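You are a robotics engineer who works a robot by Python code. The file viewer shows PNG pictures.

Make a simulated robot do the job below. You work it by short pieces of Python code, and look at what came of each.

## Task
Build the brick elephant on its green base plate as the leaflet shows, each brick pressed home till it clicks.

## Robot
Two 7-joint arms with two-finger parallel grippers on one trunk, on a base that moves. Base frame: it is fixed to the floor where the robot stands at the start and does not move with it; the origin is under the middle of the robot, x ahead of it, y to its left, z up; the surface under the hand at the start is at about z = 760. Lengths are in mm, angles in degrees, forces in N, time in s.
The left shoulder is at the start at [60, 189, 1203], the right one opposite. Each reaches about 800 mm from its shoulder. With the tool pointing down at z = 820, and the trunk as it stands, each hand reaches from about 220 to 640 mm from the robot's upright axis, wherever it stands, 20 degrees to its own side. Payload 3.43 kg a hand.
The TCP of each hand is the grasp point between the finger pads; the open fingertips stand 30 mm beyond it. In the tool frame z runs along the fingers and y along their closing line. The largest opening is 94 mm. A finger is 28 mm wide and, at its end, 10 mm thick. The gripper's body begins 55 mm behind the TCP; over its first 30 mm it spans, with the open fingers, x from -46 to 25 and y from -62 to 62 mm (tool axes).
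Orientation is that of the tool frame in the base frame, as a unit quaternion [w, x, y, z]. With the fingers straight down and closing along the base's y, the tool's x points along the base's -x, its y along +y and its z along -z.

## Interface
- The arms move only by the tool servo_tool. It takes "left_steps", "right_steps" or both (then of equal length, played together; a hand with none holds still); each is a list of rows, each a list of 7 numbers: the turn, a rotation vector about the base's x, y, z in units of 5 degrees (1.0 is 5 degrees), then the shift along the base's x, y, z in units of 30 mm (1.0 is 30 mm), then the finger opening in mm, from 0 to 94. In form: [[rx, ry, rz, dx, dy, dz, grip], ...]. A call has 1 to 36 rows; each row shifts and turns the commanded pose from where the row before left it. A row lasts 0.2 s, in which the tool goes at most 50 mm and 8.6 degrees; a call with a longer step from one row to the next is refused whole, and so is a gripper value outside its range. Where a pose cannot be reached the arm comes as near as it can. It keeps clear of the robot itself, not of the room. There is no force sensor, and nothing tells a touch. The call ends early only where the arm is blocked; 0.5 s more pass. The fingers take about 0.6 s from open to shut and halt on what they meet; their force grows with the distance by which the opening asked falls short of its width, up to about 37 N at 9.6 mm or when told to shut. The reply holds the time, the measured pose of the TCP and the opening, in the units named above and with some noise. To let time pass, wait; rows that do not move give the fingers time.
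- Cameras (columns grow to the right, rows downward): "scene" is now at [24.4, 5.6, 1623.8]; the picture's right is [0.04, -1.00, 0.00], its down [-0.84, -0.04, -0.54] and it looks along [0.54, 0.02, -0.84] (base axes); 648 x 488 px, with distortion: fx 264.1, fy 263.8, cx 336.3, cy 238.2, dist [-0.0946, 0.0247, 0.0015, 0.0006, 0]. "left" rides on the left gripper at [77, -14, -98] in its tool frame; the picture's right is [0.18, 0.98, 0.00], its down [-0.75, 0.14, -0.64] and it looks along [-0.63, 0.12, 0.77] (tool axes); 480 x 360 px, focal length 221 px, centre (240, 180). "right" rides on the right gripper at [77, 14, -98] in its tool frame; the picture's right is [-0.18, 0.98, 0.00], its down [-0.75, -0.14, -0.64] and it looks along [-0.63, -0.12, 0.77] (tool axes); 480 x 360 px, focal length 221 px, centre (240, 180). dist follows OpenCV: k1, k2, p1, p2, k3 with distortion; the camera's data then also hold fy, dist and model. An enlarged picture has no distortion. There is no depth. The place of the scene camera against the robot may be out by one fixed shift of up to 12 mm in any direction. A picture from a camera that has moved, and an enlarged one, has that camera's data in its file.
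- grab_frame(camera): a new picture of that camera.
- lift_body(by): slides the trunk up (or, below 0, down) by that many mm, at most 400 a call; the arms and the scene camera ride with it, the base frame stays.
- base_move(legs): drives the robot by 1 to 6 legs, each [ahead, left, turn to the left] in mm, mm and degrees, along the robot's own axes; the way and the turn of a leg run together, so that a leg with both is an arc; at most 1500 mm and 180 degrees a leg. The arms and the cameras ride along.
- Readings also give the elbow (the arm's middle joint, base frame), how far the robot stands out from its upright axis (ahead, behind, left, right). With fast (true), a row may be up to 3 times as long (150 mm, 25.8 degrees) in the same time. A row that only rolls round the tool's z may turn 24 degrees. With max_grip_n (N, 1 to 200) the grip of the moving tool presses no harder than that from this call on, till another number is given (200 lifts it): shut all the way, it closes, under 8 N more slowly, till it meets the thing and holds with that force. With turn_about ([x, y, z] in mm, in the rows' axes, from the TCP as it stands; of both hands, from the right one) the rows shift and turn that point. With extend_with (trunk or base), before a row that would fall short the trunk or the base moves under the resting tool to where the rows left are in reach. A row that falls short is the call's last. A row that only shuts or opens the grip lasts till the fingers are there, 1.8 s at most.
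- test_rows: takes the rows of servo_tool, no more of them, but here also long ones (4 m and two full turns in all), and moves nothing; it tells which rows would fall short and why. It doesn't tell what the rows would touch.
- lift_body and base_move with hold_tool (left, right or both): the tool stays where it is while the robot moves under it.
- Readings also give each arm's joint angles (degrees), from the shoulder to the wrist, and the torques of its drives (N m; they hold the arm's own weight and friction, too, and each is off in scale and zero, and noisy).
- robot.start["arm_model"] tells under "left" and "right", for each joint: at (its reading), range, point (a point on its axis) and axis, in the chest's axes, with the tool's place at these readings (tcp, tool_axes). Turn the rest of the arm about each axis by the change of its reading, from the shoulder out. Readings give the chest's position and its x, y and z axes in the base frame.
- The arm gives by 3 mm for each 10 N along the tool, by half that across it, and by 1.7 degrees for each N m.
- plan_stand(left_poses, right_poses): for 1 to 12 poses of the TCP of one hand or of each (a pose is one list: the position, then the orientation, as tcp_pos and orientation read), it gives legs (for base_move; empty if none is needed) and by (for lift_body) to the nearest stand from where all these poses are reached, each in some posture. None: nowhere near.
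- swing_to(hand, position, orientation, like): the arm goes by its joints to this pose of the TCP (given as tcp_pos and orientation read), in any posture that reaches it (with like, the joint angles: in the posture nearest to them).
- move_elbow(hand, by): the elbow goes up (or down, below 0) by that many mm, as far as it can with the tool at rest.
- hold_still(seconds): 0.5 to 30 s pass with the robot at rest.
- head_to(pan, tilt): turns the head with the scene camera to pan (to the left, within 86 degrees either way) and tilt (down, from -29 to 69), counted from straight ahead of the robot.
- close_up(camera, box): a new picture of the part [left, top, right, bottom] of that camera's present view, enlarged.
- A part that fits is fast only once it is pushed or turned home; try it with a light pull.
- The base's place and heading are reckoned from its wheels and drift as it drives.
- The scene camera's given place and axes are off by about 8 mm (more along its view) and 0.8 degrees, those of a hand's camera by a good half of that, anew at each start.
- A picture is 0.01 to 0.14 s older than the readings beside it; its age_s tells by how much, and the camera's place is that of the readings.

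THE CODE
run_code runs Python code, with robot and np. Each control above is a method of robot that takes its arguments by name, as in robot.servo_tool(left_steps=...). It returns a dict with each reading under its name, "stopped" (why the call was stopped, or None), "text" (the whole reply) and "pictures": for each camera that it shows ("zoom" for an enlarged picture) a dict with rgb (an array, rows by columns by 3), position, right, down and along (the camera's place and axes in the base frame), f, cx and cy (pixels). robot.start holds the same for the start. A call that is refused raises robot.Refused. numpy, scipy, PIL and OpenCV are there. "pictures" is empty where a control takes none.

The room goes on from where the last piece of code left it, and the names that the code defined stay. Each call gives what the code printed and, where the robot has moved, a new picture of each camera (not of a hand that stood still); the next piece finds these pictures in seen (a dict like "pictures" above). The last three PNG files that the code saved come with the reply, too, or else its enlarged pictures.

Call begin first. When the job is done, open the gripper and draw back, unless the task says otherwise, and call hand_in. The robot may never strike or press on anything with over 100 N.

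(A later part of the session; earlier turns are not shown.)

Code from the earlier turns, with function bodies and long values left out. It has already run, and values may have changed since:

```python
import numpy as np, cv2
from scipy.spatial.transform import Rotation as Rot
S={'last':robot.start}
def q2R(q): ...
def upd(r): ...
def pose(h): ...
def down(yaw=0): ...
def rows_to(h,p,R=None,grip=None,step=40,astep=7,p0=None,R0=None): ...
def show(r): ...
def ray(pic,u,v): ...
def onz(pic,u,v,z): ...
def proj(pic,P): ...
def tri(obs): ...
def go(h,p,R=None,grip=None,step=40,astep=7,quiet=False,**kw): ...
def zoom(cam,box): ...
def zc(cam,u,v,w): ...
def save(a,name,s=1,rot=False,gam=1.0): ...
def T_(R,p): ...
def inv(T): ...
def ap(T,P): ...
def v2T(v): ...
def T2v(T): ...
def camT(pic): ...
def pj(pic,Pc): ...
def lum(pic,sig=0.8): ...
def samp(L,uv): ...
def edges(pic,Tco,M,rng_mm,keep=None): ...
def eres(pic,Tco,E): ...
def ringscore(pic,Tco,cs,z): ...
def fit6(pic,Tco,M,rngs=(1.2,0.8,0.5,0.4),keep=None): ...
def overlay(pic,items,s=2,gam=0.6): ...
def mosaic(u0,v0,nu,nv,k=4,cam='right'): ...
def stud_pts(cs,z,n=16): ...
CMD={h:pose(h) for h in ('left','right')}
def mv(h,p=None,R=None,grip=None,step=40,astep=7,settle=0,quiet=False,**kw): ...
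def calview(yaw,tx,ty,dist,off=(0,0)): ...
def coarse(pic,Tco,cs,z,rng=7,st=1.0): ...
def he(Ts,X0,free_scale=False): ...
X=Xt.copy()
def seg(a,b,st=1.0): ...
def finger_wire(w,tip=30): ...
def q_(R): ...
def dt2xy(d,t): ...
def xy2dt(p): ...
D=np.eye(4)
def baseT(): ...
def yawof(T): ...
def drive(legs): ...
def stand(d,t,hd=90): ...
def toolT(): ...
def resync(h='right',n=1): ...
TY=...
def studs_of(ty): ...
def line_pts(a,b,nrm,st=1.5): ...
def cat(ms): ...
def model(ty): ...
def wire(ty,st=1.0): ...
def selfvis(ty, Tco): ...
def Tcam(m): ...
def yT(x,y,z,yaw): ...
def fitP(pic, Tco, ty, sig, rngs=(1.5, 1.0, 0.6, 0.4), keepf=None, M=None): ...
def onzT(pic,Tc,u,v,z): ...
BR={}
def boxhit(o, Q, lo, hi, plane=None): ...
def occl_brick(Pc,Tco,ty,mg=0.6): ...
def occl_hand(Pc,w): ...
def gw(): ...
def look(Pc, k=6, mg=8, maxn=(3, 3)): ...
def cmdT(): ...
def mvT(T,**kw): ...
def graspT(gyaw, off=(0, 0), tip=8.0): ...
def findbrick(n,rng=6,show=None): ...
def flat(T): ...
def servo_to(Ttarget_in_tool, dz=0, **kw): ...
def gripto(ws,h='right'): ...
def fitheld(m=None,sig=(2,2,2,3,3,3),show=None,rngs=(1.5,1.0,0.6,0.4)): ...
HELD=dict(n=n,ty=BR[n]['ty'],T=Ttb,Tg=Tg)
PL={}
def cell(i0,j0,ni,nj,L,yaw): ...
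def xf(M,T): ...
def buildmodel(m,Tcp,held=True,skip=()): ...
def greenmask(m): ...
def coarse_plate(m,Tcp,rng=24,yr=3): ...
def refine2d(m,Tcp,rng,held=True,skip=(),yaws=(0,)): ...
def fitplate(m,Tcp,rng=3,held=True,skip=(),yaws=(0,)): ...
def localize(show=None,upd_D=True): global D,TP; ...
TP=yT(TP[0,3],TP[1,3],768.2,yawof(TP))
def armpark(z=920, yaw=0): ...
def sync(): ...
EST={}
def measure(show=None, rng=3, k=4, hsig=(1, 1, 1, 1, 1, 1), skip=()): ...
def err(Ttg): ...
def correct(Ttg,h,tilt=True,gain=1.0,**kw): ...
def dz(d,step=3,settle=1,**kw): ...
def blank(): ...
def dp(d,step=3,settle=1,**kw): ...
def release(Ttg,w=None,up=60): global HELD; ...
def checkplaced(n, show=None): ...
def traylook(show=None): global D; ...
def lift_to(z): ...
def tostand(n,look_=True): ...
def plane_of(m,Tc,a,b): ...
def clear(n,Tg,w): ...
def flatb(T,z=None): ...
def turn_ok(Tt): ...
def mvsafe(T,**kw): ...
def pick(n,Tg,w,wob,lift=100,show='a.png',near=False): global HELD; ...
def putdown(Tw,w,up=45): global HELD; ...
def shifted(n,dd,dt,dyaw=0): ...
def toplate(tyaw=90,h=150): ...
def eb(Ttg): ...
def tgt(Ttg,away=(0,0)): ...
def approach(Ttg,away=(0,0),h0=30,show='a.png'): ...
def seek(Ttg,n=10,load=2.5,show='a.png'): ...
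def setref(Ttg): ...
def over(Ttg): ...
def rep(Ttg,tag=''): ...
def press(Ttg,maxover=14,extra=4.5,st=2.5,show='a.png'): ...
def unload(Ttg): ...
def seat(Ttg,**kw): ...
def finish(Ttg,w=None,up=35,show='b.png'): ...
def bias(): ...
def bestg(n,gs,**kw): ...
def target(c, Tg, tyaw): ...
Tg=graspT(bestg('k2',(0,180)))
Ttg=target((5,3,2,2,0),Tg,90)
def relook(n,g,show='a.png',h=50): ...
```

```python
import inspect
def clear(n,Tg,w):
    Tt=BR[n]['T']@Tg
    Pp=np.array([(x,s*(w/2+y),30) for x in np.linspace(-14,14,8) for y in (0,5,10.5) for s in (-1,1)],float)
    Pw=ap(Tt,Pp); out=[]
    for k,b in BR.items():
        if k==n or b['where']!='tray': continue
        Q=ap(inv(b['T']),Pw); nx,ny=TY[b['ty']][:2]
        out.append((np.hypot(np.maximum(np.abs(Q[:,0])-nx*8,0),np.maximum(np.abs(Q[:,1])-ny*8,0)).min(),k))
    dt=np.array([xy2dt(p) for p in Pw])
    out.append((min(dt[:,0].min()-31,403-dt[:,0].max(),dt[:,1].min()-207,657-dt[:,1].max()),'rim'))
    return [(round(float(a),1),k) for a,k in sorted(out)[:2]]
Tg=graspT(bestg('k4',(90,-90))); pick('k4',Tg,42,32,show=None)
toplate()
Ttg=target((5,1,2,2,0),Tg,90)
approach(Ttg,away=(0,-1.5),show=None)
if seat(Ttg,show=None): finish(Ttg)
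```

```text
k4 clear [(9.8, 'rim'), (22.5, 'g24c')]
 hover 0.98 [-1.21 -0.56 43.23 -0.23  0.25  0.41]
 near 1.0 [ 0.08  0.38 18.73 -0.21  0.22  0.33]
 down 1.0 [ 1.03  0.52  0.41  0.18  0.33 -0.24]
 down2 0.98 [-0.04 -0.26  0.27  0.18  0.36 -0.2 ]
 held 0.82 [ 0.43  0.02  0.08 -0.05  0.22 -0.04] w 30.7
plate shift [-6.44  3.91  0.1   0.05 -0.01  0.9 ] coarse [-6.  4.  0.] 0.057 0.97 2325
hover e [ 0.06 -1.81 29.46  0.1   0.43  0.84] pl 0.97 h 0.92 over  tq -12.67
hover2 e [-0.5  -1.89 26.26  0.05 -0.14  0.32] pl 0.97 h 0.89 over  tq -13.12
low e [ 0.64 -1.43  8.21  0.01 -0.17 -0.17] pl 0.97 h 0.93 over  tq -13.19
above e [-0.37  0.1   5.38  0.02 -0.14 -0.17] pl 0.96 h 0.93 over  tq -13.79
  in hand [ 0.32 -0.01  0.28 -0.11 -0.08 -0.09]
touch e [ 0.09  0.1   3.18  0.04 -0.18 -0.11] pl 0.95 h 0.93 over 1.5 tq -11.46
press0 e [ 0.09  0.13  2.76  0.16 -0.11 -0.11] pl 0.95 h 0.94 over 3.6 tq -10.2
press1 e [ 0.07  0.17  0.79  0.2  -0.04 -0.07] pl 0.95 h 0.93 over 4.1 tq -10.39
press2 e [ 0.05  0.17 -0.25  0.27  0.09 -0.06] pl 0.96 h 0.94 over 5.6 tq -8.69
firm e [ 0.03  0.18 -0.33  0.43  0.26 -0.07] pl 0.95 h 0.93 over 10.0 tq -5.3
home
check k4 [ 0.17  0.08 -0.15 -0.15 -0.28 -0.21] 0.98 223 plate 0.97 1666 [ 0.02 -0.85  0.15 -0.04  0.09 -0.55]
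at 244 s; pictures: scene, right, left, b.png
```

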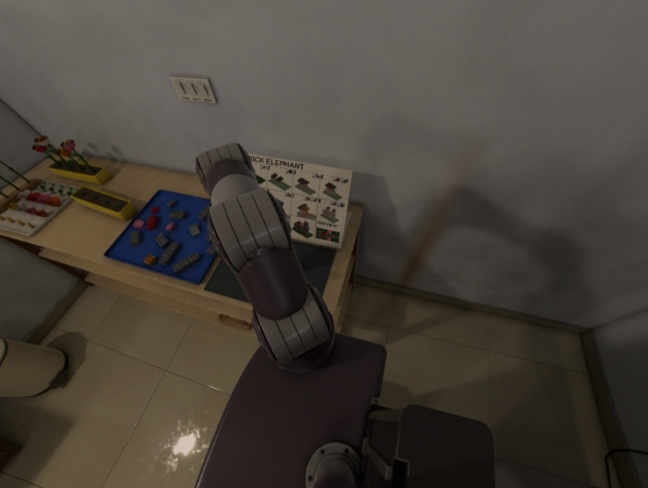

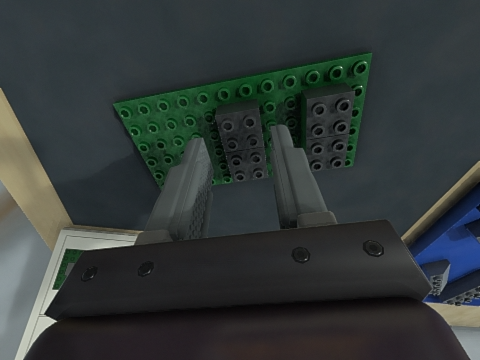

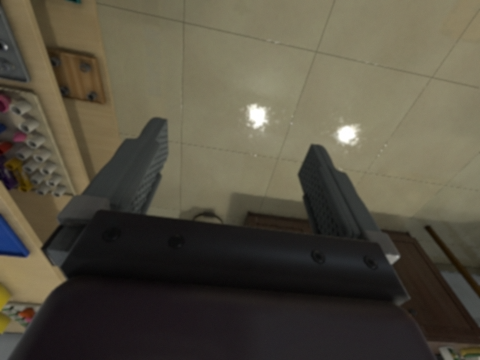

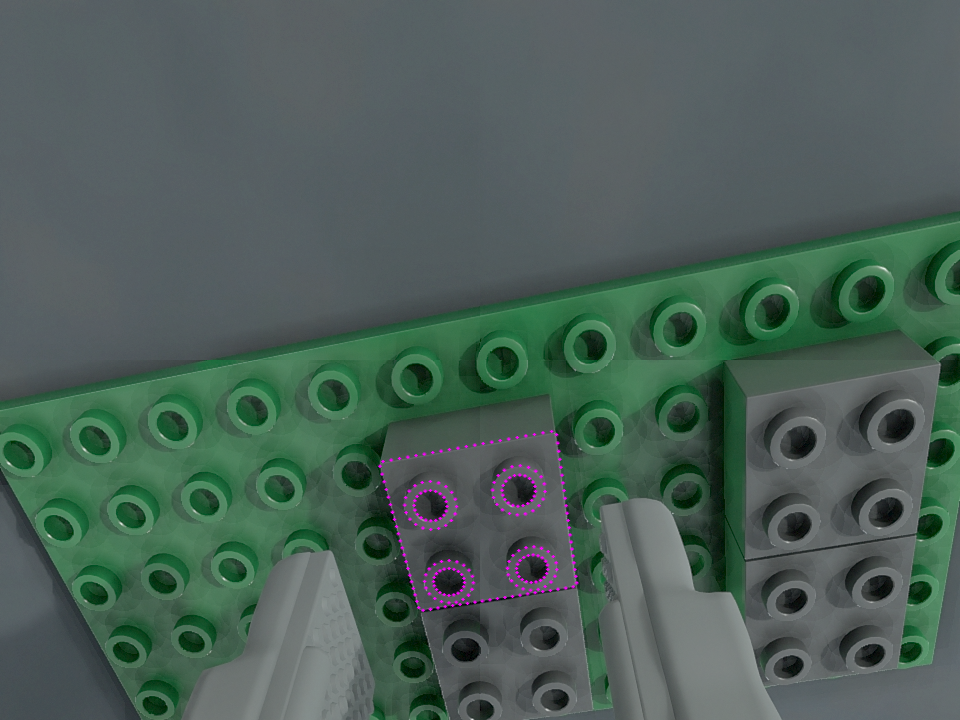

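```python
tostand('g26b')
Tg=graspT(bestg('g26b',(0,180))); pick('g26b',Tg,42,32,show='b.png')
toplate()
Ttg=target((1,3,6,2,1),Tg,180)
approach(Ttg,h0=20)
```

```text
tray drift [ 0.27 -2.   -2.    0.  ] next [  0.12 -13.     7.    -1.  ] 636
g26b clear [(14.5, 'g24b'), (22.2, 'o')]
 hover 0.99 [ 0.73 -0.4  44.64  0.02 -0.23  0.84]
 near 0.99 [-0.49 -0.45 18.86 -0.24 -0.2  -0.16]
 down 1.0 [ 0.63 -0.11 -0.09 -0.21 -0.24 -0.18]
 held 0.93 [ 0.93 -0.1  -0.43 -0.38 -0.25 -0.01] w 30.3
plate shift [-4.44  4.71  0.77 -0.1  -0.06  0.35] coarse [-6.  4.  0.] 0.059 0.96 1742
hover e [ 1.52 -0.27 20.94 -0.38  0.42  0.43] pl 0.9 h 0.78 over  tq -13.41
low e [-0.53 -0.17  6.96 -0.08  0.26 -0.09] pl 0.9 h 0.79 over  tq -14.46
above e [-0.17  0.92  5.78 -0.19 -0.3   0.4 ] pl 0.9 h 0.78 over  tq -14.14
  in hand [ 0.93 -0.09 -0.46 -0.45 -0.3  -0.03]
at 267 s; pictures: scene, right, left, b.png, a.png
```

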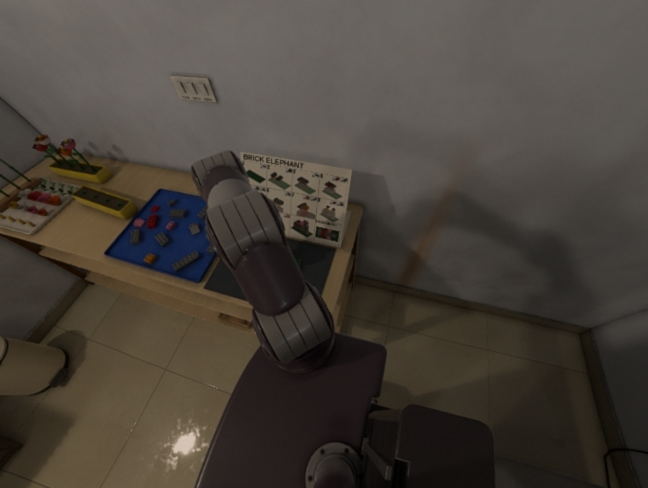

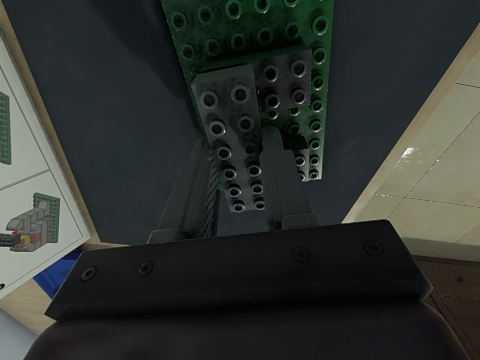

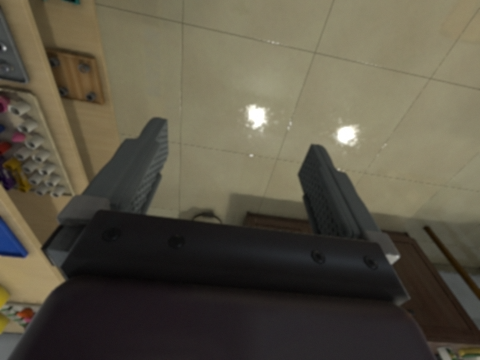

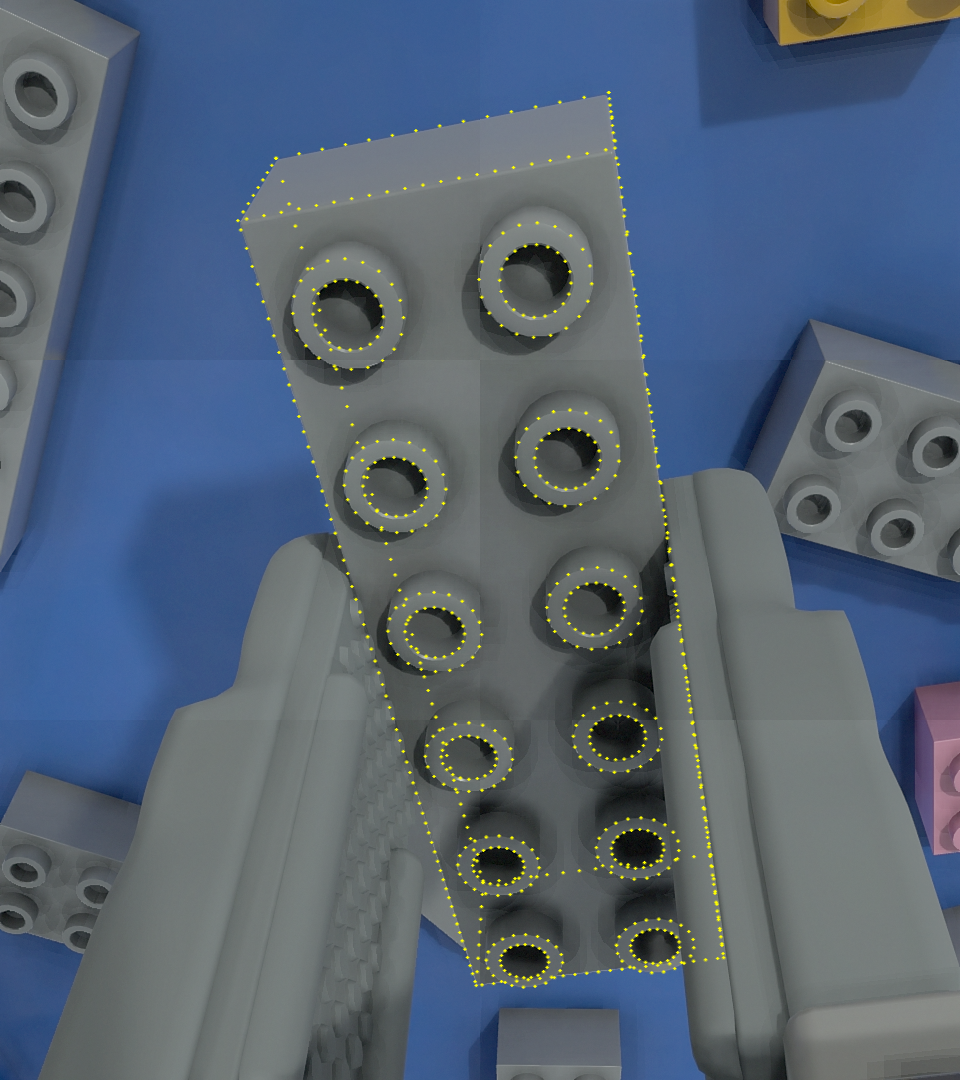

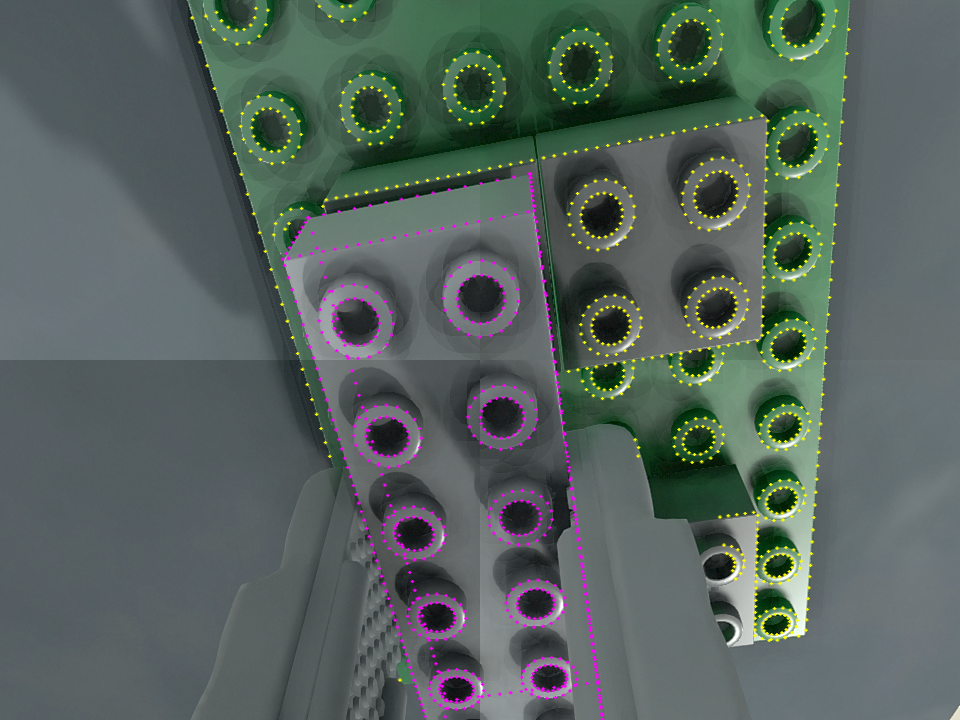

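```python
def nudge(d,rv=(0,0,0),**kw):
    Rw=(D@TP)[:3,:3]; dR=Rot.from_rotvec(Rw@np.array(rv,float),degrees=True); lever=CMD['right'][1].apply(HELD['T'][:3,3])
    return mv('right',CMD['right'][0]+Rw@np.array(d,float)-(dR.apply(lever)-lever),dR*CMD['right'][1],step=3,settle=1,quiet=True)
def seek(Ttg,n=12,load=2.3,show=None):
    e=eb(Ttg); nudge([-e[0]*.7,-e[1]*.7,4.2-e[2]-load],-0.6*e[3:]); measure(); rep(Ttg,'touch')
    for k in range(n):
        e=eb(Ttg)
        if e[2]<3.4 and np.abs(e[3:5]).max()<1.0: return True
        r_=np.hypot(e[0],e[1])
        if r_>0.2: d=-e[:2]/r_*min(0.8,r_+0.2)
        else: d=0.6*np.array([np.cos(k*2.4),np.sin(k*2.4)])
        nudge([d[0],d[1],-0.2 if over(Ttg)<3.5 else 0],[0,0,-0.7*e[5] if abs(e[5])>0.2 else 0]); measure(show); rep(Ttg,'seek%d'%k)
    return eb(Ttg)[2]<3.4
def bias():
    k=1.0 if HELD['ty'] in ('b22','s22','s32','p22') else 0.4
    R=EST['Tpt'][:3,:3]; b=R@np.array([-0.45,0.03,0]); return k*np.array([b[0],b[1],-0.35])
ok=seat(Ttg,maxover=15)
```

```text
touch e [-0.07 -0.14  3.37  0.3   0.11  0.03] pl 0.91 h 0.78 over 1.5 tq -13.25
press0 e [-0.09 -0.13  3.25  0.39  0.16  0.03] pl 0.91 h 0.78 over 3.8 tq -10.11
press1 e [-0.11 -0.12  3.04  0.47  0.17  0.03] pl 0.92 h 0.77 over 6.1 tq -9.14
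press2 e [-0.12 -0.11  2.84  0.51  0.19  0.05] pl 0.91 h 0.76 over 8.4 tq -7.84
press3 e [-0.1  -0.09  0.25  0.55  0.18  0.04] pl 0.92 h 0.76 over 8.3 tq -8.15
firm e [-0.11 -0.1   0.22  0.52  0.19  0.05] pl 0.91 h 0.77 over 12.8 tq -4.68
home
at 271 s; pictures: scene, right, a.png
```

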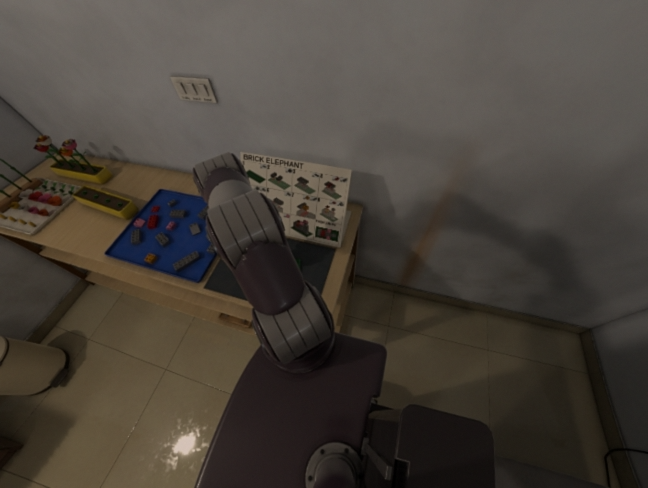

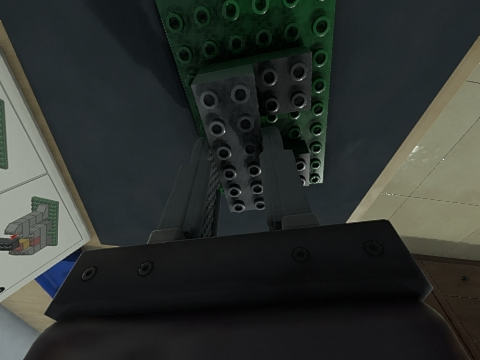

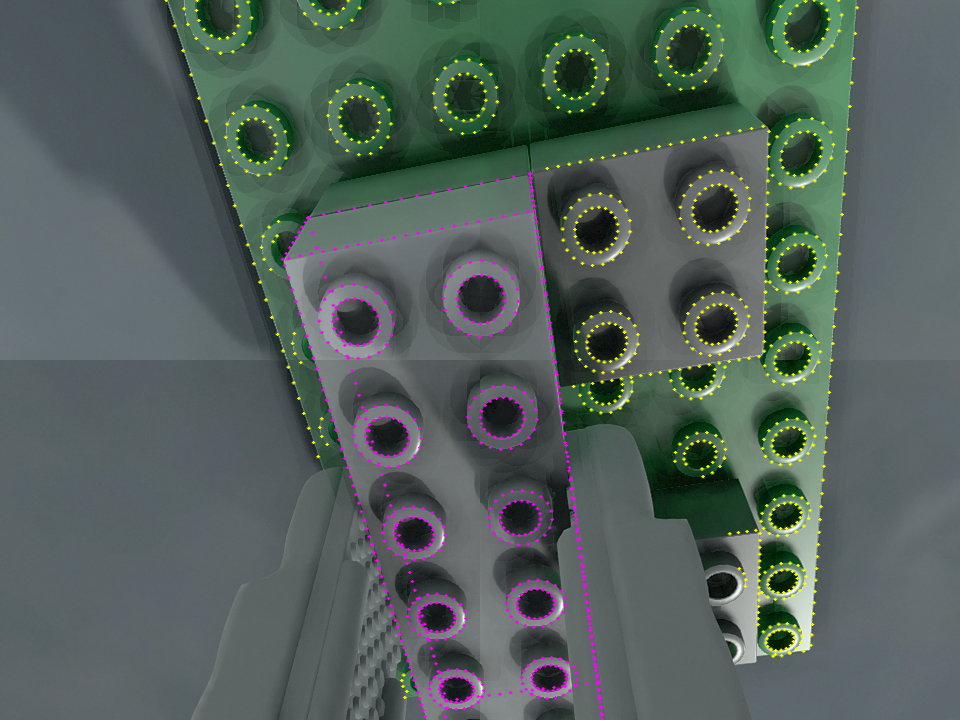

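```python
finish(Ttg)
tostand('g26c')
n='g26c'
Tg=graspT(bestg(n,(90,-90)),tip=19.2+0.8)
print(clear(n,Tg,94))
T=D@BR[n]['T']@Tg; T[2,3]+=35
Th=T.copy(); Th[2,3]+=50; mvsafe(flat(Th),grip=94,quiet=True); mvT(flat(T),settle=2,quiet=True)
Ttb,q,m=findbrick(n,6); print(' hover',q['inl'],T2v(Ttb@Tg))
servo_to(Ttb@Tg,dz=8,settle=2,quiet=True)
BR[n]['T']=flatb(inv(D)@toolT()@inv(Tg))
Ttb,q,m=findbrick(n,3,'a.png'); print(' near',q['inl'],T2v(Ttb@Tg),gw())
```

```text
check g26b [-0.16 -0.03  0.1   0.44  0.06 -0.01] 0.92 639 plate 0.94 1063 [ 0.37 -0.18  0.49 -0.01 -0.05 -0.19]
tray drift [ 0.21  0.   -1.    0.  ] next [  0.13 -14.   -14.    -1.  ] 454
[(9.8, 'rim'), (25.0, 'g22b')]
 hover 0.96 [ 2.68  2.12 35.67 -0.04  0.58  0.77]
 near 0.95 [ 0.26  0.21  8.24 -0.04  0.46 -0.21] 93.9
at 287 s; pictures: scene, right, left, b.png, a.png
```

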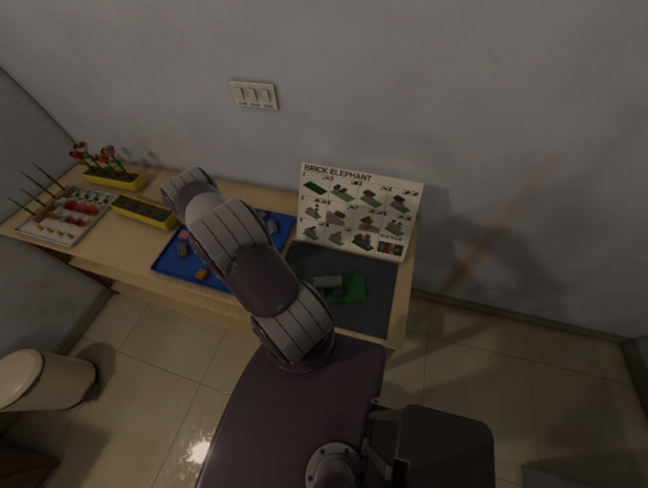

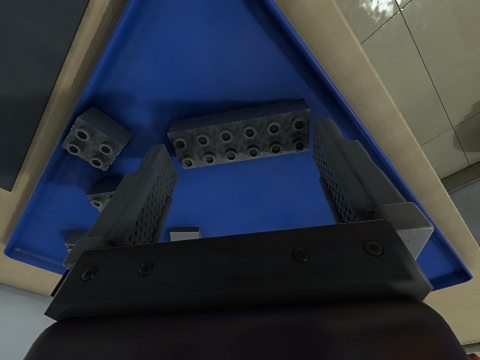

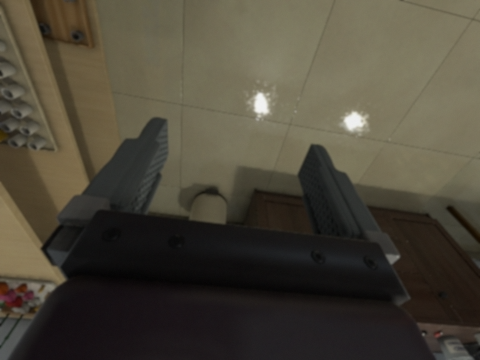

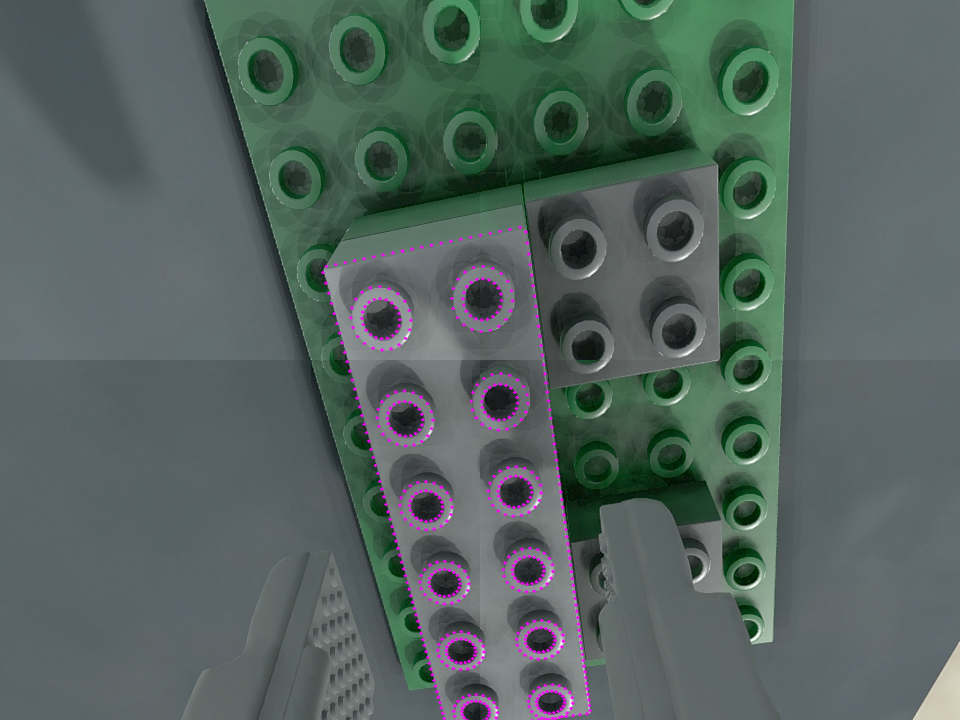

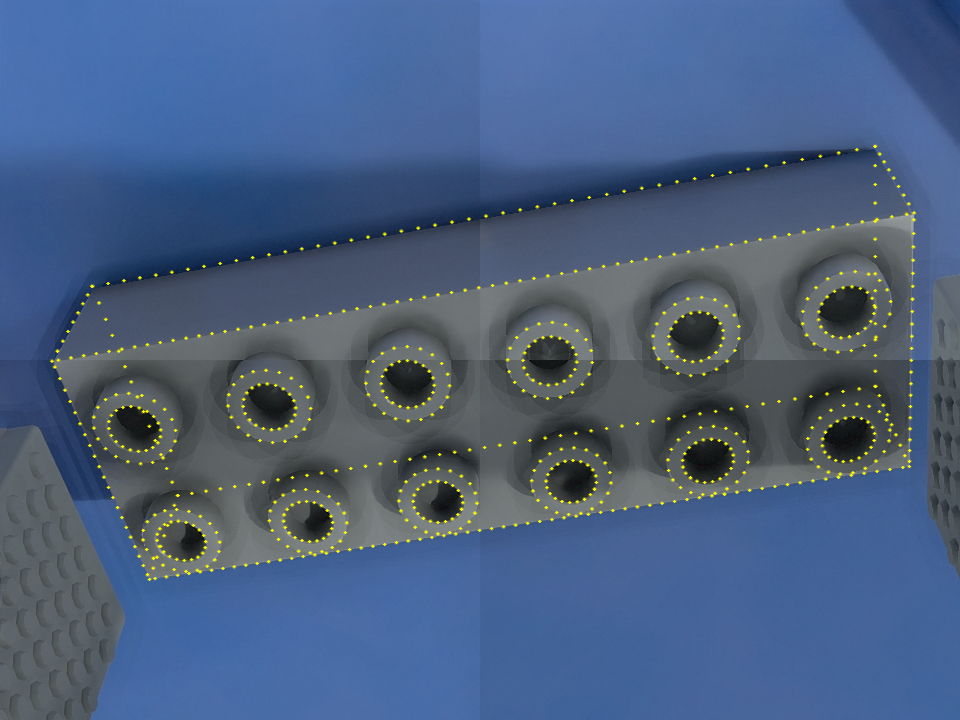

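```python
gripto([88,92,92]); print(gw())
servo_to(Ttb@Tg,dz=5,step=5,settle=2,quiet=True)
for k in range(7):
    BR[n]['T']=flatb(inv(D)@toolT()@inv(Tg))
    Ttb,q,m=findbrick(n,2,'a.png'); v=T2v(Ttb@Tg); print(k,q['inl'],v,round(CMD['right'][0][2],1),S['last']['right_joint torques'][1],gw())
    if k==0: ref=CMD['right'][0][2]-v[2]
    ov=v[2]+ref-CMD['right'][0][2]; print('   over',ov)
    if ov>1.3 or v[2]<-3: break
    lat=toolT()[:3,:3]@np.array([v[0],v[1],0])*(0.6 if v[2]>0.5 else 0)
    mv('right',CMD['right'][0]+lat+[0,0,-2 if v[2]>1.5 else -1.2],step=3,settle=2,quiet=True)
```

```text
91.7
0 0.95 [-0.05 -0.03  4.92 -0.13  0.36 -0.26] 818.1 -15.09 91.7
   over 0.0
1 0.95 [ 0.4  -0.01  2.15 -0.06  0.31 -0.22] 816.1 -14.01 91.7
   over -0.7706369424979584
2 0.95 [-0.32  0.01  0.43 -0.08  0.31 -0.22] 814.1 -14.7 91.7
   over -0.49400259643402933
3 0.95 [-0.75  0.1  -0.91 -0.    0.27 -0.13] 812.9 -14.44 91.7
   over -0.6271222993580068
4 0.94 [-0.81  0.12 -1.    0.03  0.38 -0.12] 811.7 -11.89 91.7
   over 0.48355448233155585
5 0.94 [-0.8   0.11 -1.04  0.02  0.35 -0.12] 810.5 -12.16 91.7
   over 1.6352178092522536
at 293 s; pictures: scene, right, a.png
```

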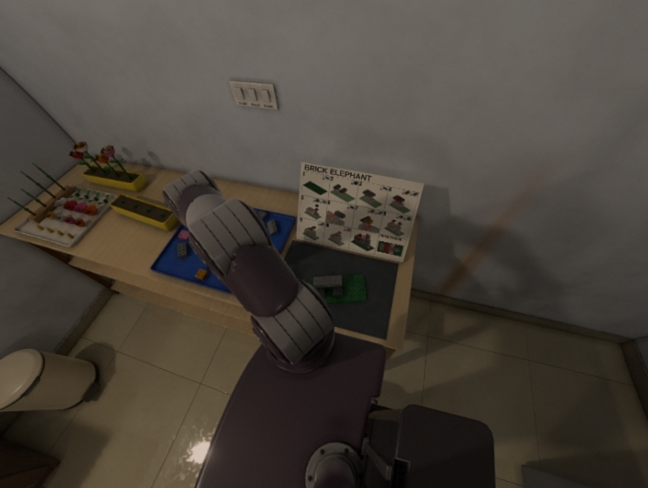

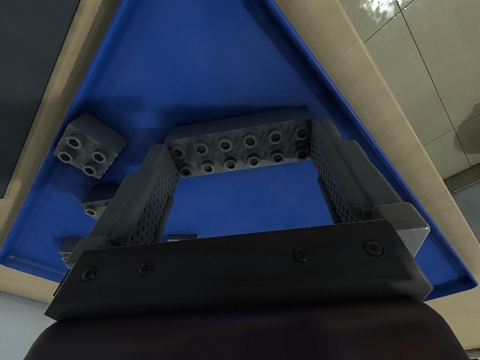

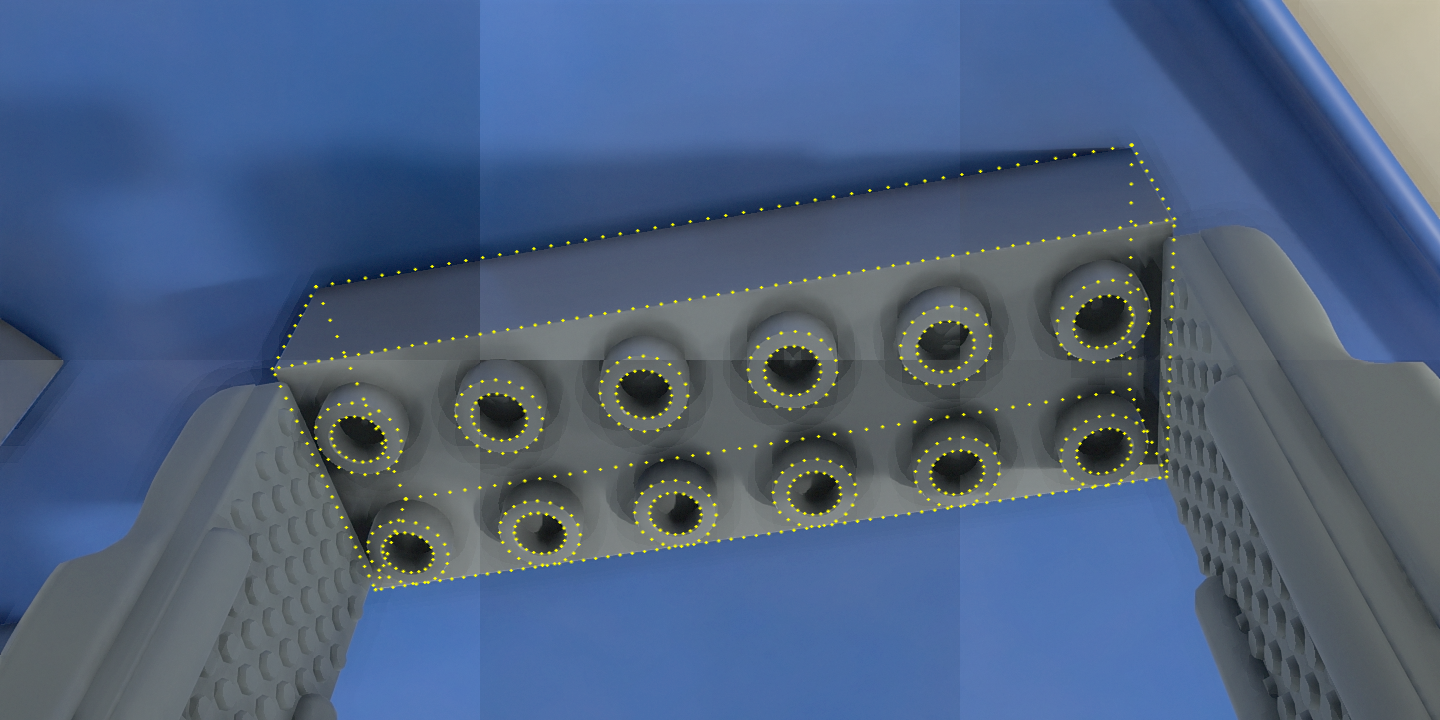

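```python
dz(1.8,settle=2)
gripto([88,85,80,70,60,60]); print(gw())
Ttb,q,m=findbrick(n,2); print(T2v(Ttb@Tg))
HELD=dict(n=n,ty=BR[n]['ty'],T=Ttb,Tg=Tg); BR[n]['where']='hand'
dz(6,step=3); q=fitheld(sig=(2,2,2,1.5,1.5,1.5)); print(' held',q['inl'],T2v(HELD['T']@Tg),'w',gw())
upd(robot.hold_still(seconds=2)); q=fitheld(show='a.png',sig=(2,2,2,1.5,1.5,1.5)); print(' held',q['inl'],T2v(HELD['T']@Tg),'w',gw())
```

```text
88.5
[-0.79  0.05 -0.79  0.04  0.33 -0.12]
 held 0.92 [-0.78  0.06 -0.81  0.05  0.34 -0.12] w 88.5
 held 0.92 [-0.78  0.06 -0.81  0.06  0.34 -0.11] w 88.5
at 298 s; pictures: scene, right, a.png
```

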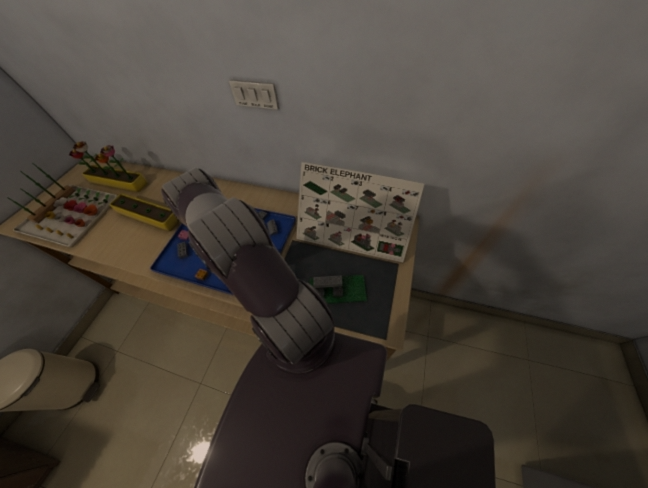

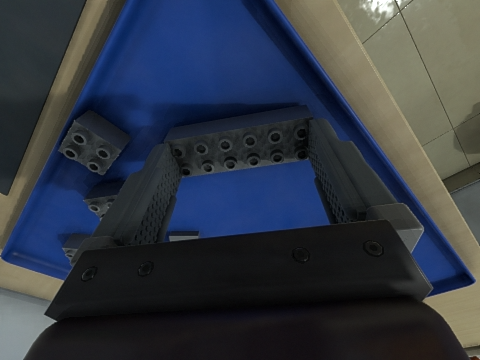

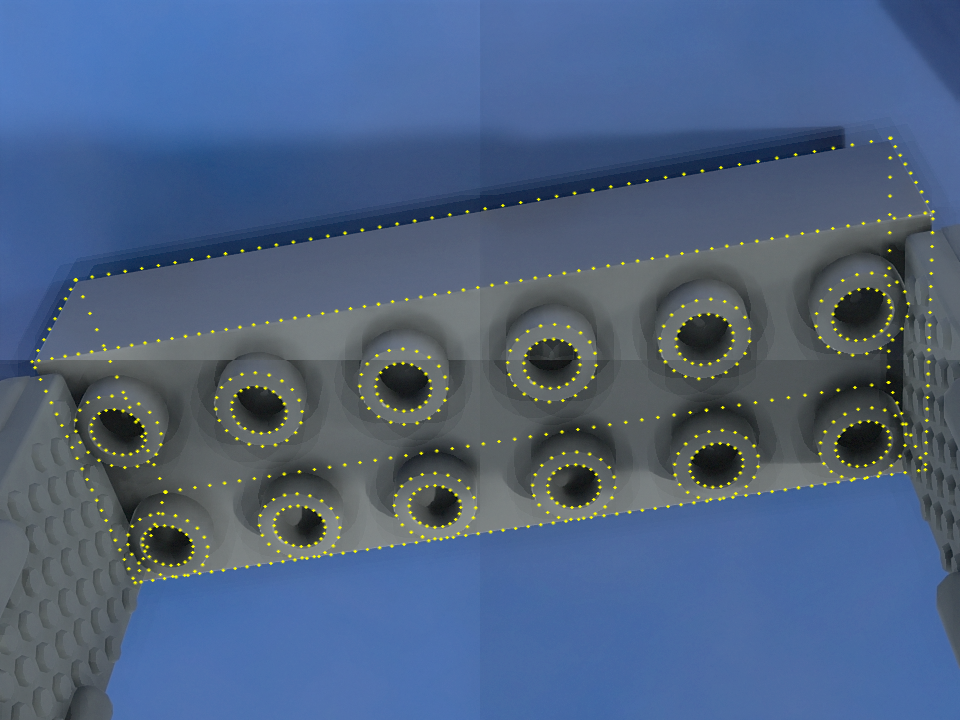

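```python
dz(20,step=8); mv('right',CMD['right'][0]+[0,0,100],step=25)
toplate(h=165)
Ttg=target((1,1,6,2,1),Tg,90)
approach(Ttg,away=(0,-1.6))
```

```text
plate shift [-4.05 -0.36 -0.13  0.08 -0.1   0.02] coarse [-1.96 -2.03  1.  ] 0.061 0.97 2069
hover e [-0.51 -2.99 30.5  -0.21 -0.07  0.69] pl 0.96 h 0.94 over  tq -12.38
hover2 e [ 0.01 -1.49 25.83  0.17 -0.16  0.17] pl 0.97 h 0.95 over  tq -12.94
low e [-0.04 -1.43  8.52  0.09  0.34 -0.32] pl 0.95 h 0.95 over  tq -12.52
above e [ 0.48  0.04  5.16 -0.55 -0.18  0.07] pl 0.95 h 0.95 over  tq -13.61
  in hand [-0.63  0.06 -0.85  0.04  0.13 -0.12]
at 311 s; pictures: scene, right, left, a.png
```

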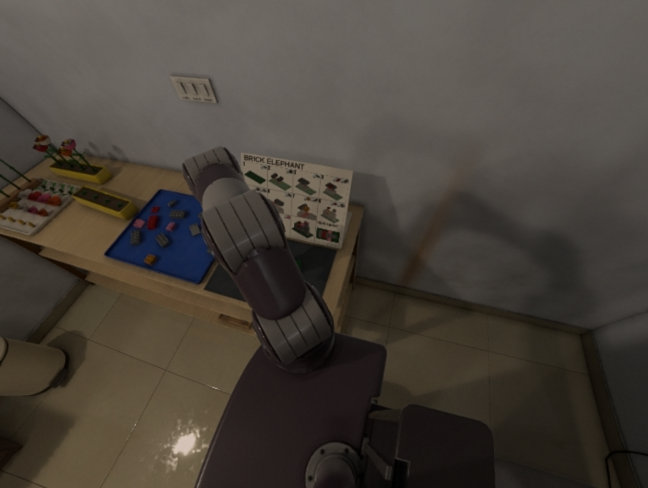

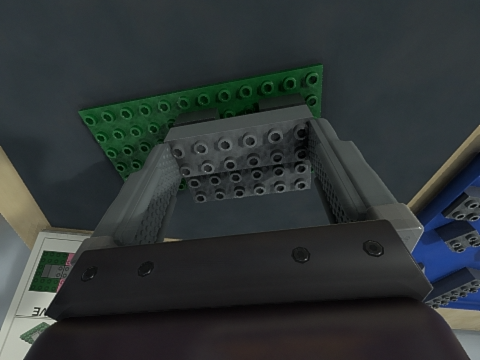

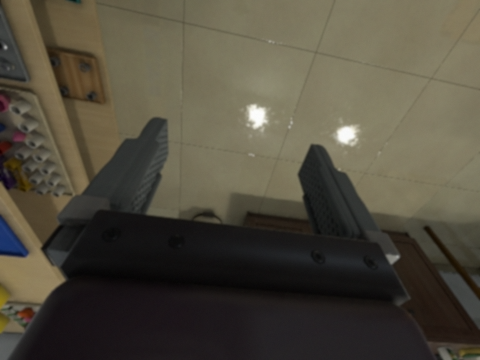

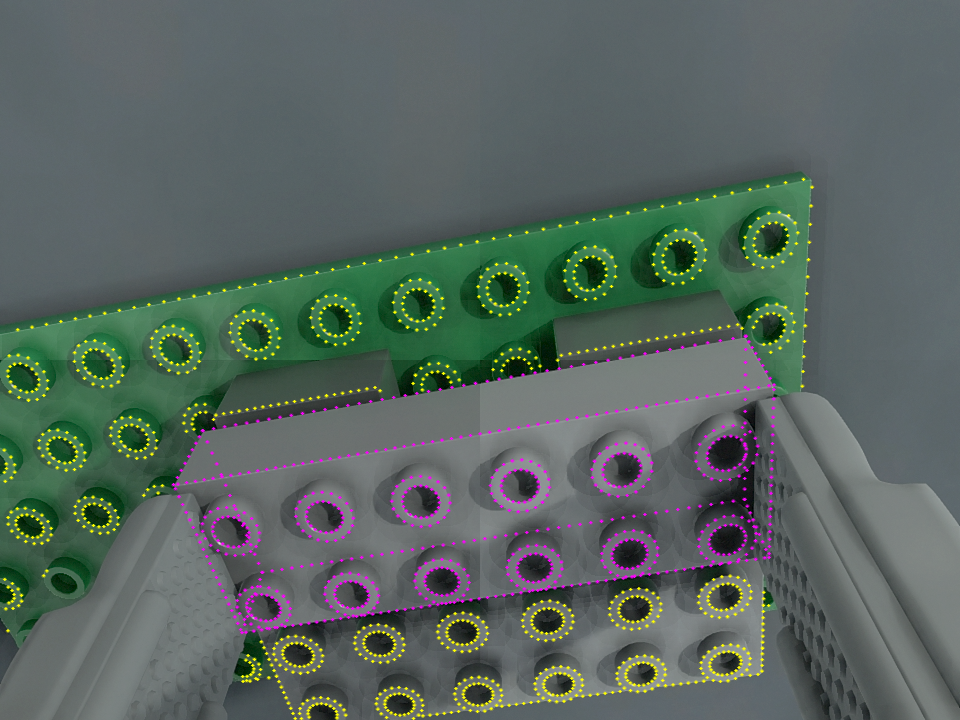

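```python
def release(Ttg,w=None,up=60):
    global HELD
    n=HELD['n']; w0=gw(); w=min(94,w0+11) if w is None else w
    gripto([w0-4,w0,min(w,w0+3),w,w])
    PL[n]=(HELD['ty'],Ttg); BR[n]['where']='built'; HELD={}
    dz(20,step=8,settle=0); dz(up-20,step=30,settle=1)
if seat(Ttg,maxover=15,show=None): finish(Ttg,w=94)
```

```text
touch e [ 0.07  0.14  3.41 -0.09 -0.23 -0.06] pl 0.95 h 0.96 over 1.5 tq -11.84
seek0 e [ 0.07  0.13  3.33 -0.07 -0.21 -0.06] pl 0.95 h 0.96 over 1.6 tq -10.54
press0 e [ 0.09  0.14  2.99  0.11  0.04 -0.06] pl 0.94 h 0.96 over 3.8 tq -9.57
press1 e [ 0.08  0.15  2.88  0.2   0.02 -0.07] pl 0.95 h 0.96 over 6.2 tq -8.22
press2 e [ 0.08  0.14  2.7   0.29  0.12 -0.06] pl 0.95 h 0.95 over 8.5 tq -6.56
press3 e [ 0.06  0.06 -0.04  0.03 -0.03 -0.05] pl 0.98 h 0.96 over 8.3 tq -5.89
firm e [ 0.06  0.07 -0.16 -0.21 -0.05 -0.05] pl 0.98 h 0.95 over 12.6 tq -3.54
home
check g26c [ 0.03  0.13 -0.15 -0.19 -0.09 -0.03] 0.98 585 plate 0.98 1454 [-0.98 -1.2  -0.52  0.03  0.04  0.34]
at 319 s; pictures: scene, right, b.png
```

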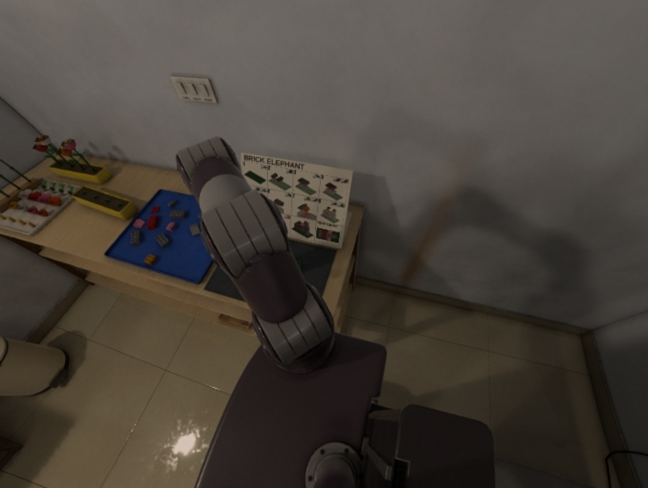

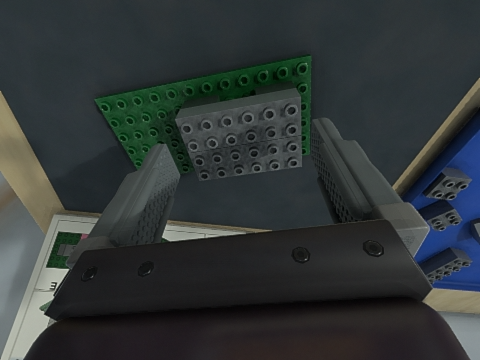

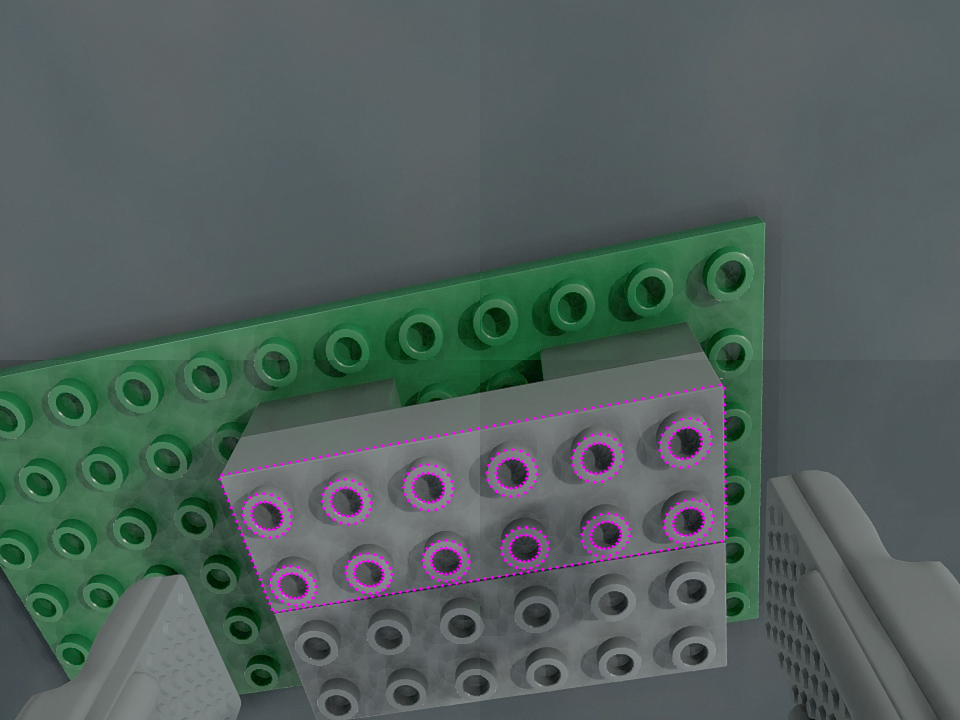

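```python
for n in ('g24a','g24b','g24c','r24'): print(n,clear(n,graspT(90),74),clear(n,graspT(0),42))
for n in ('s32','s22','p1','p2'): print(n,clear(n,graspT(0),42))
print('s24',clear('s24',graspT(0),74))
for n in ('g22a','g22b','o','rp','g26a'): print(n,clear(n,graspT(0),42),clear(n,graspT(90),42))
```

```text
g24a [(32.5, 's22'), (36.0, 'p2')] [(16.0, 'p2'), (46.4, 's22')]
g24b [(20.6, 'p2'), (42.9, 'o')] [(18.5, 'p2'), (40.1, 'o')]
g24c [(4.9, 'p1'), (32.6, 'rim')] [(21.9, 'r24'), (37.3, 'p1')]
r24 [(15.2, 'rp'), (31.1, 'g24c')] [(7.2, 'p1'), (26.1, 'g24c')]
s32 [(25.2, 'g26a'), (52.3, 'g22a')]
s22 [(17.2, 'rp'), (28.5, 'rim')]
p1 [(6.9, 'g24c'), (19.0, 'r24')]
p2 [(8.8, 'g24b'), (15.6, 'g24a')]
s24 [(13.2, 'g26a'), (25.1, 'rim')]
g22a [(3.1, 'g22b'), (19.9, 'rim')] [(21.5, 'g22b'), (24.5, 'rim')]
g22b [(3.3, 'rim'), (11.6, 'g22a')] [(-13.9, 'rim'), (11.1, 'g22a')]
o [(3.8, 'rim'), (31.1, 'g24b')] [(20.6, 'rim'), (49.9, 'g24b')]
rp [(15.7, 'r24'), (24.2, 'rim')] [(12.7, 'rim'), (15.7, 's22')]
g26a [(7.5, 's24'), (36.8, 'rim')] [(23.0, 'rim'), (27.6, 's24')]
at 319 s; pictures: none, as the robot has not moved
```

```python
ZSAFE=940
def job(n,gs,w,wob,c,tyaw,away=(0,0),h0=30,maxover=15,hl=175,**kw):
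    global Ttg,Tg
    tostand(n)
    Tg=graspT(bestg(n,gs),**kw); pick(n,Tg,w,wob,show=None)
    toplate(h=hl)
    Ttg=target(c,Tg,tyaw)
    approach(Ttg,away=away,h0=h0,show=None)
    ok=seat(Ttg,maxover=maxover,show=None)
    if ok: finish(Ttg)
    else: measure('a.png')
    return ok
job('g24b',(90,-90),76,64,(1,1,2,4,2),180,h0=20)
```

```text
tray drift [ 0.27 -4.    0.    1.  ] next [ 0.11 14.   -6.    0.  ] 516
g24b clear [(20.5, 'p2'), (42.6, 'o')]
 hover 1.0 [ 0.53 -0.06 43.93  0.17  0.42  0.74]
 near 0.99 [ 0.52 -0.87 18.76  0.01  0.42  0.25]
 down 0.98 [ 0.09  0.62  0.44 -0.01  0.36  0.22]
 held 0.86 [ 0.47 -0.04  0.06 -0.1   0.31 -0.06] w 62.5
plate shift [-7.82 -4.04  0.08  0.01  0.    0.12] coarse [-8. -6.  0.] 0.058 0.98 2353
hover e [-0.37 -0.31 19.81 -0.43 -0.13  0.27] pl 0.96 h 0.86 over  tq -13.56
low e [ 0.42 -0.56  8.71 -0.01 -0.22  0.26] pl 0.97 h 0.87 over  tq -13.56
above e [ 0.54  0.4   5.53 -0.01  0.25 -0.24] pl 0.98 h 0.88 over  tq -13.46
  in hand [ 0.43 -0.05  0.05 -0.21  0.34 -0.12]
touch e [ 0.02 -0.    3.74  0.03  0.28 -0.04] pl 0.98 h 0.87 over 1.8 tq -11.48
seek0 e [ 0.01  0.    3.67  0.06  0.26 -0.05] pl 0.98 h 0.87 over 2.0 tq -11.98
seek1 e [ 0.02  0.    3.67  0.07  0.26 -0.06] pl 0.98 h 0.88 over 2.2 tq -12.21
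seek2 e [ 0.01  0.01  3.65  0.07  0.26 -0.06] pl 0.98 h 0.89 over 2.4 tq -11.67
seek3 e [ 0.01  0.01  3.64  0.07  0.25 -0.05] pl 0.98 h 0.88 over 2.5 tq -12.15
seek4 e [ 0.02  0.01  3.44  0.1   0.26 -0.05] pl 0.98 h 0.87 over 2.5 tq -10.91
seek5 e [ 0.01  0.01  3.43  0.1   0.26 -0.04] pl 0.98 h 0.88 over 2.7 tq -11.19
seek6 e [ 0.02  0.01  3.43  0.11  0.26 -0.04] pl 0.98 h 0.87 over 2.9 tq -10.89
seek7 e [ 0.02  0.01  3.43  0.12  0.27 -0.04] pl 0.98 h 0.88 over 3.1 tq -11.23
seek8 e [ 0.01  0.01  3.42  0.12  0.27 -0.04] pl 0.98 h 0.88 over 3.3 tq -10.87
seek9 e [ 0.01  0.02  3.32  0.16  0.27 -0.04] pl 0.99 h 0.88 over 3.4 tq -10.83
press0 e [ 0.01  0.02  3.17  0.24  0.31 -0.04] pl 0.98 h 0.88 over 5.8 tq -8.73
press1 e [ 0.01  0.02  2.98  0.28  0.34 -0.03] pl 0.98 h 0.88 over 8.1 tq -7.32
press2 e [-0.01  0.05  0.24  0.25  0.34 -0.02] pl 0.98 h 0.88 over 7.8 tq -7.32
firm e [-0.01  0.05  0.1   0.19  0.1  -0.02] pl 0.98 h 0.89 over 12.2 tq -4.07
home
check g24b [-0.1   0.04 -0.12  0.17 -0.05 -0.05] 0.95 438 plate 0.98 987 [-0.33 -0.65 -0.32 -0.08  0.08 -0.09]
at 357 s; pictures: scene, right, left, b.png
```

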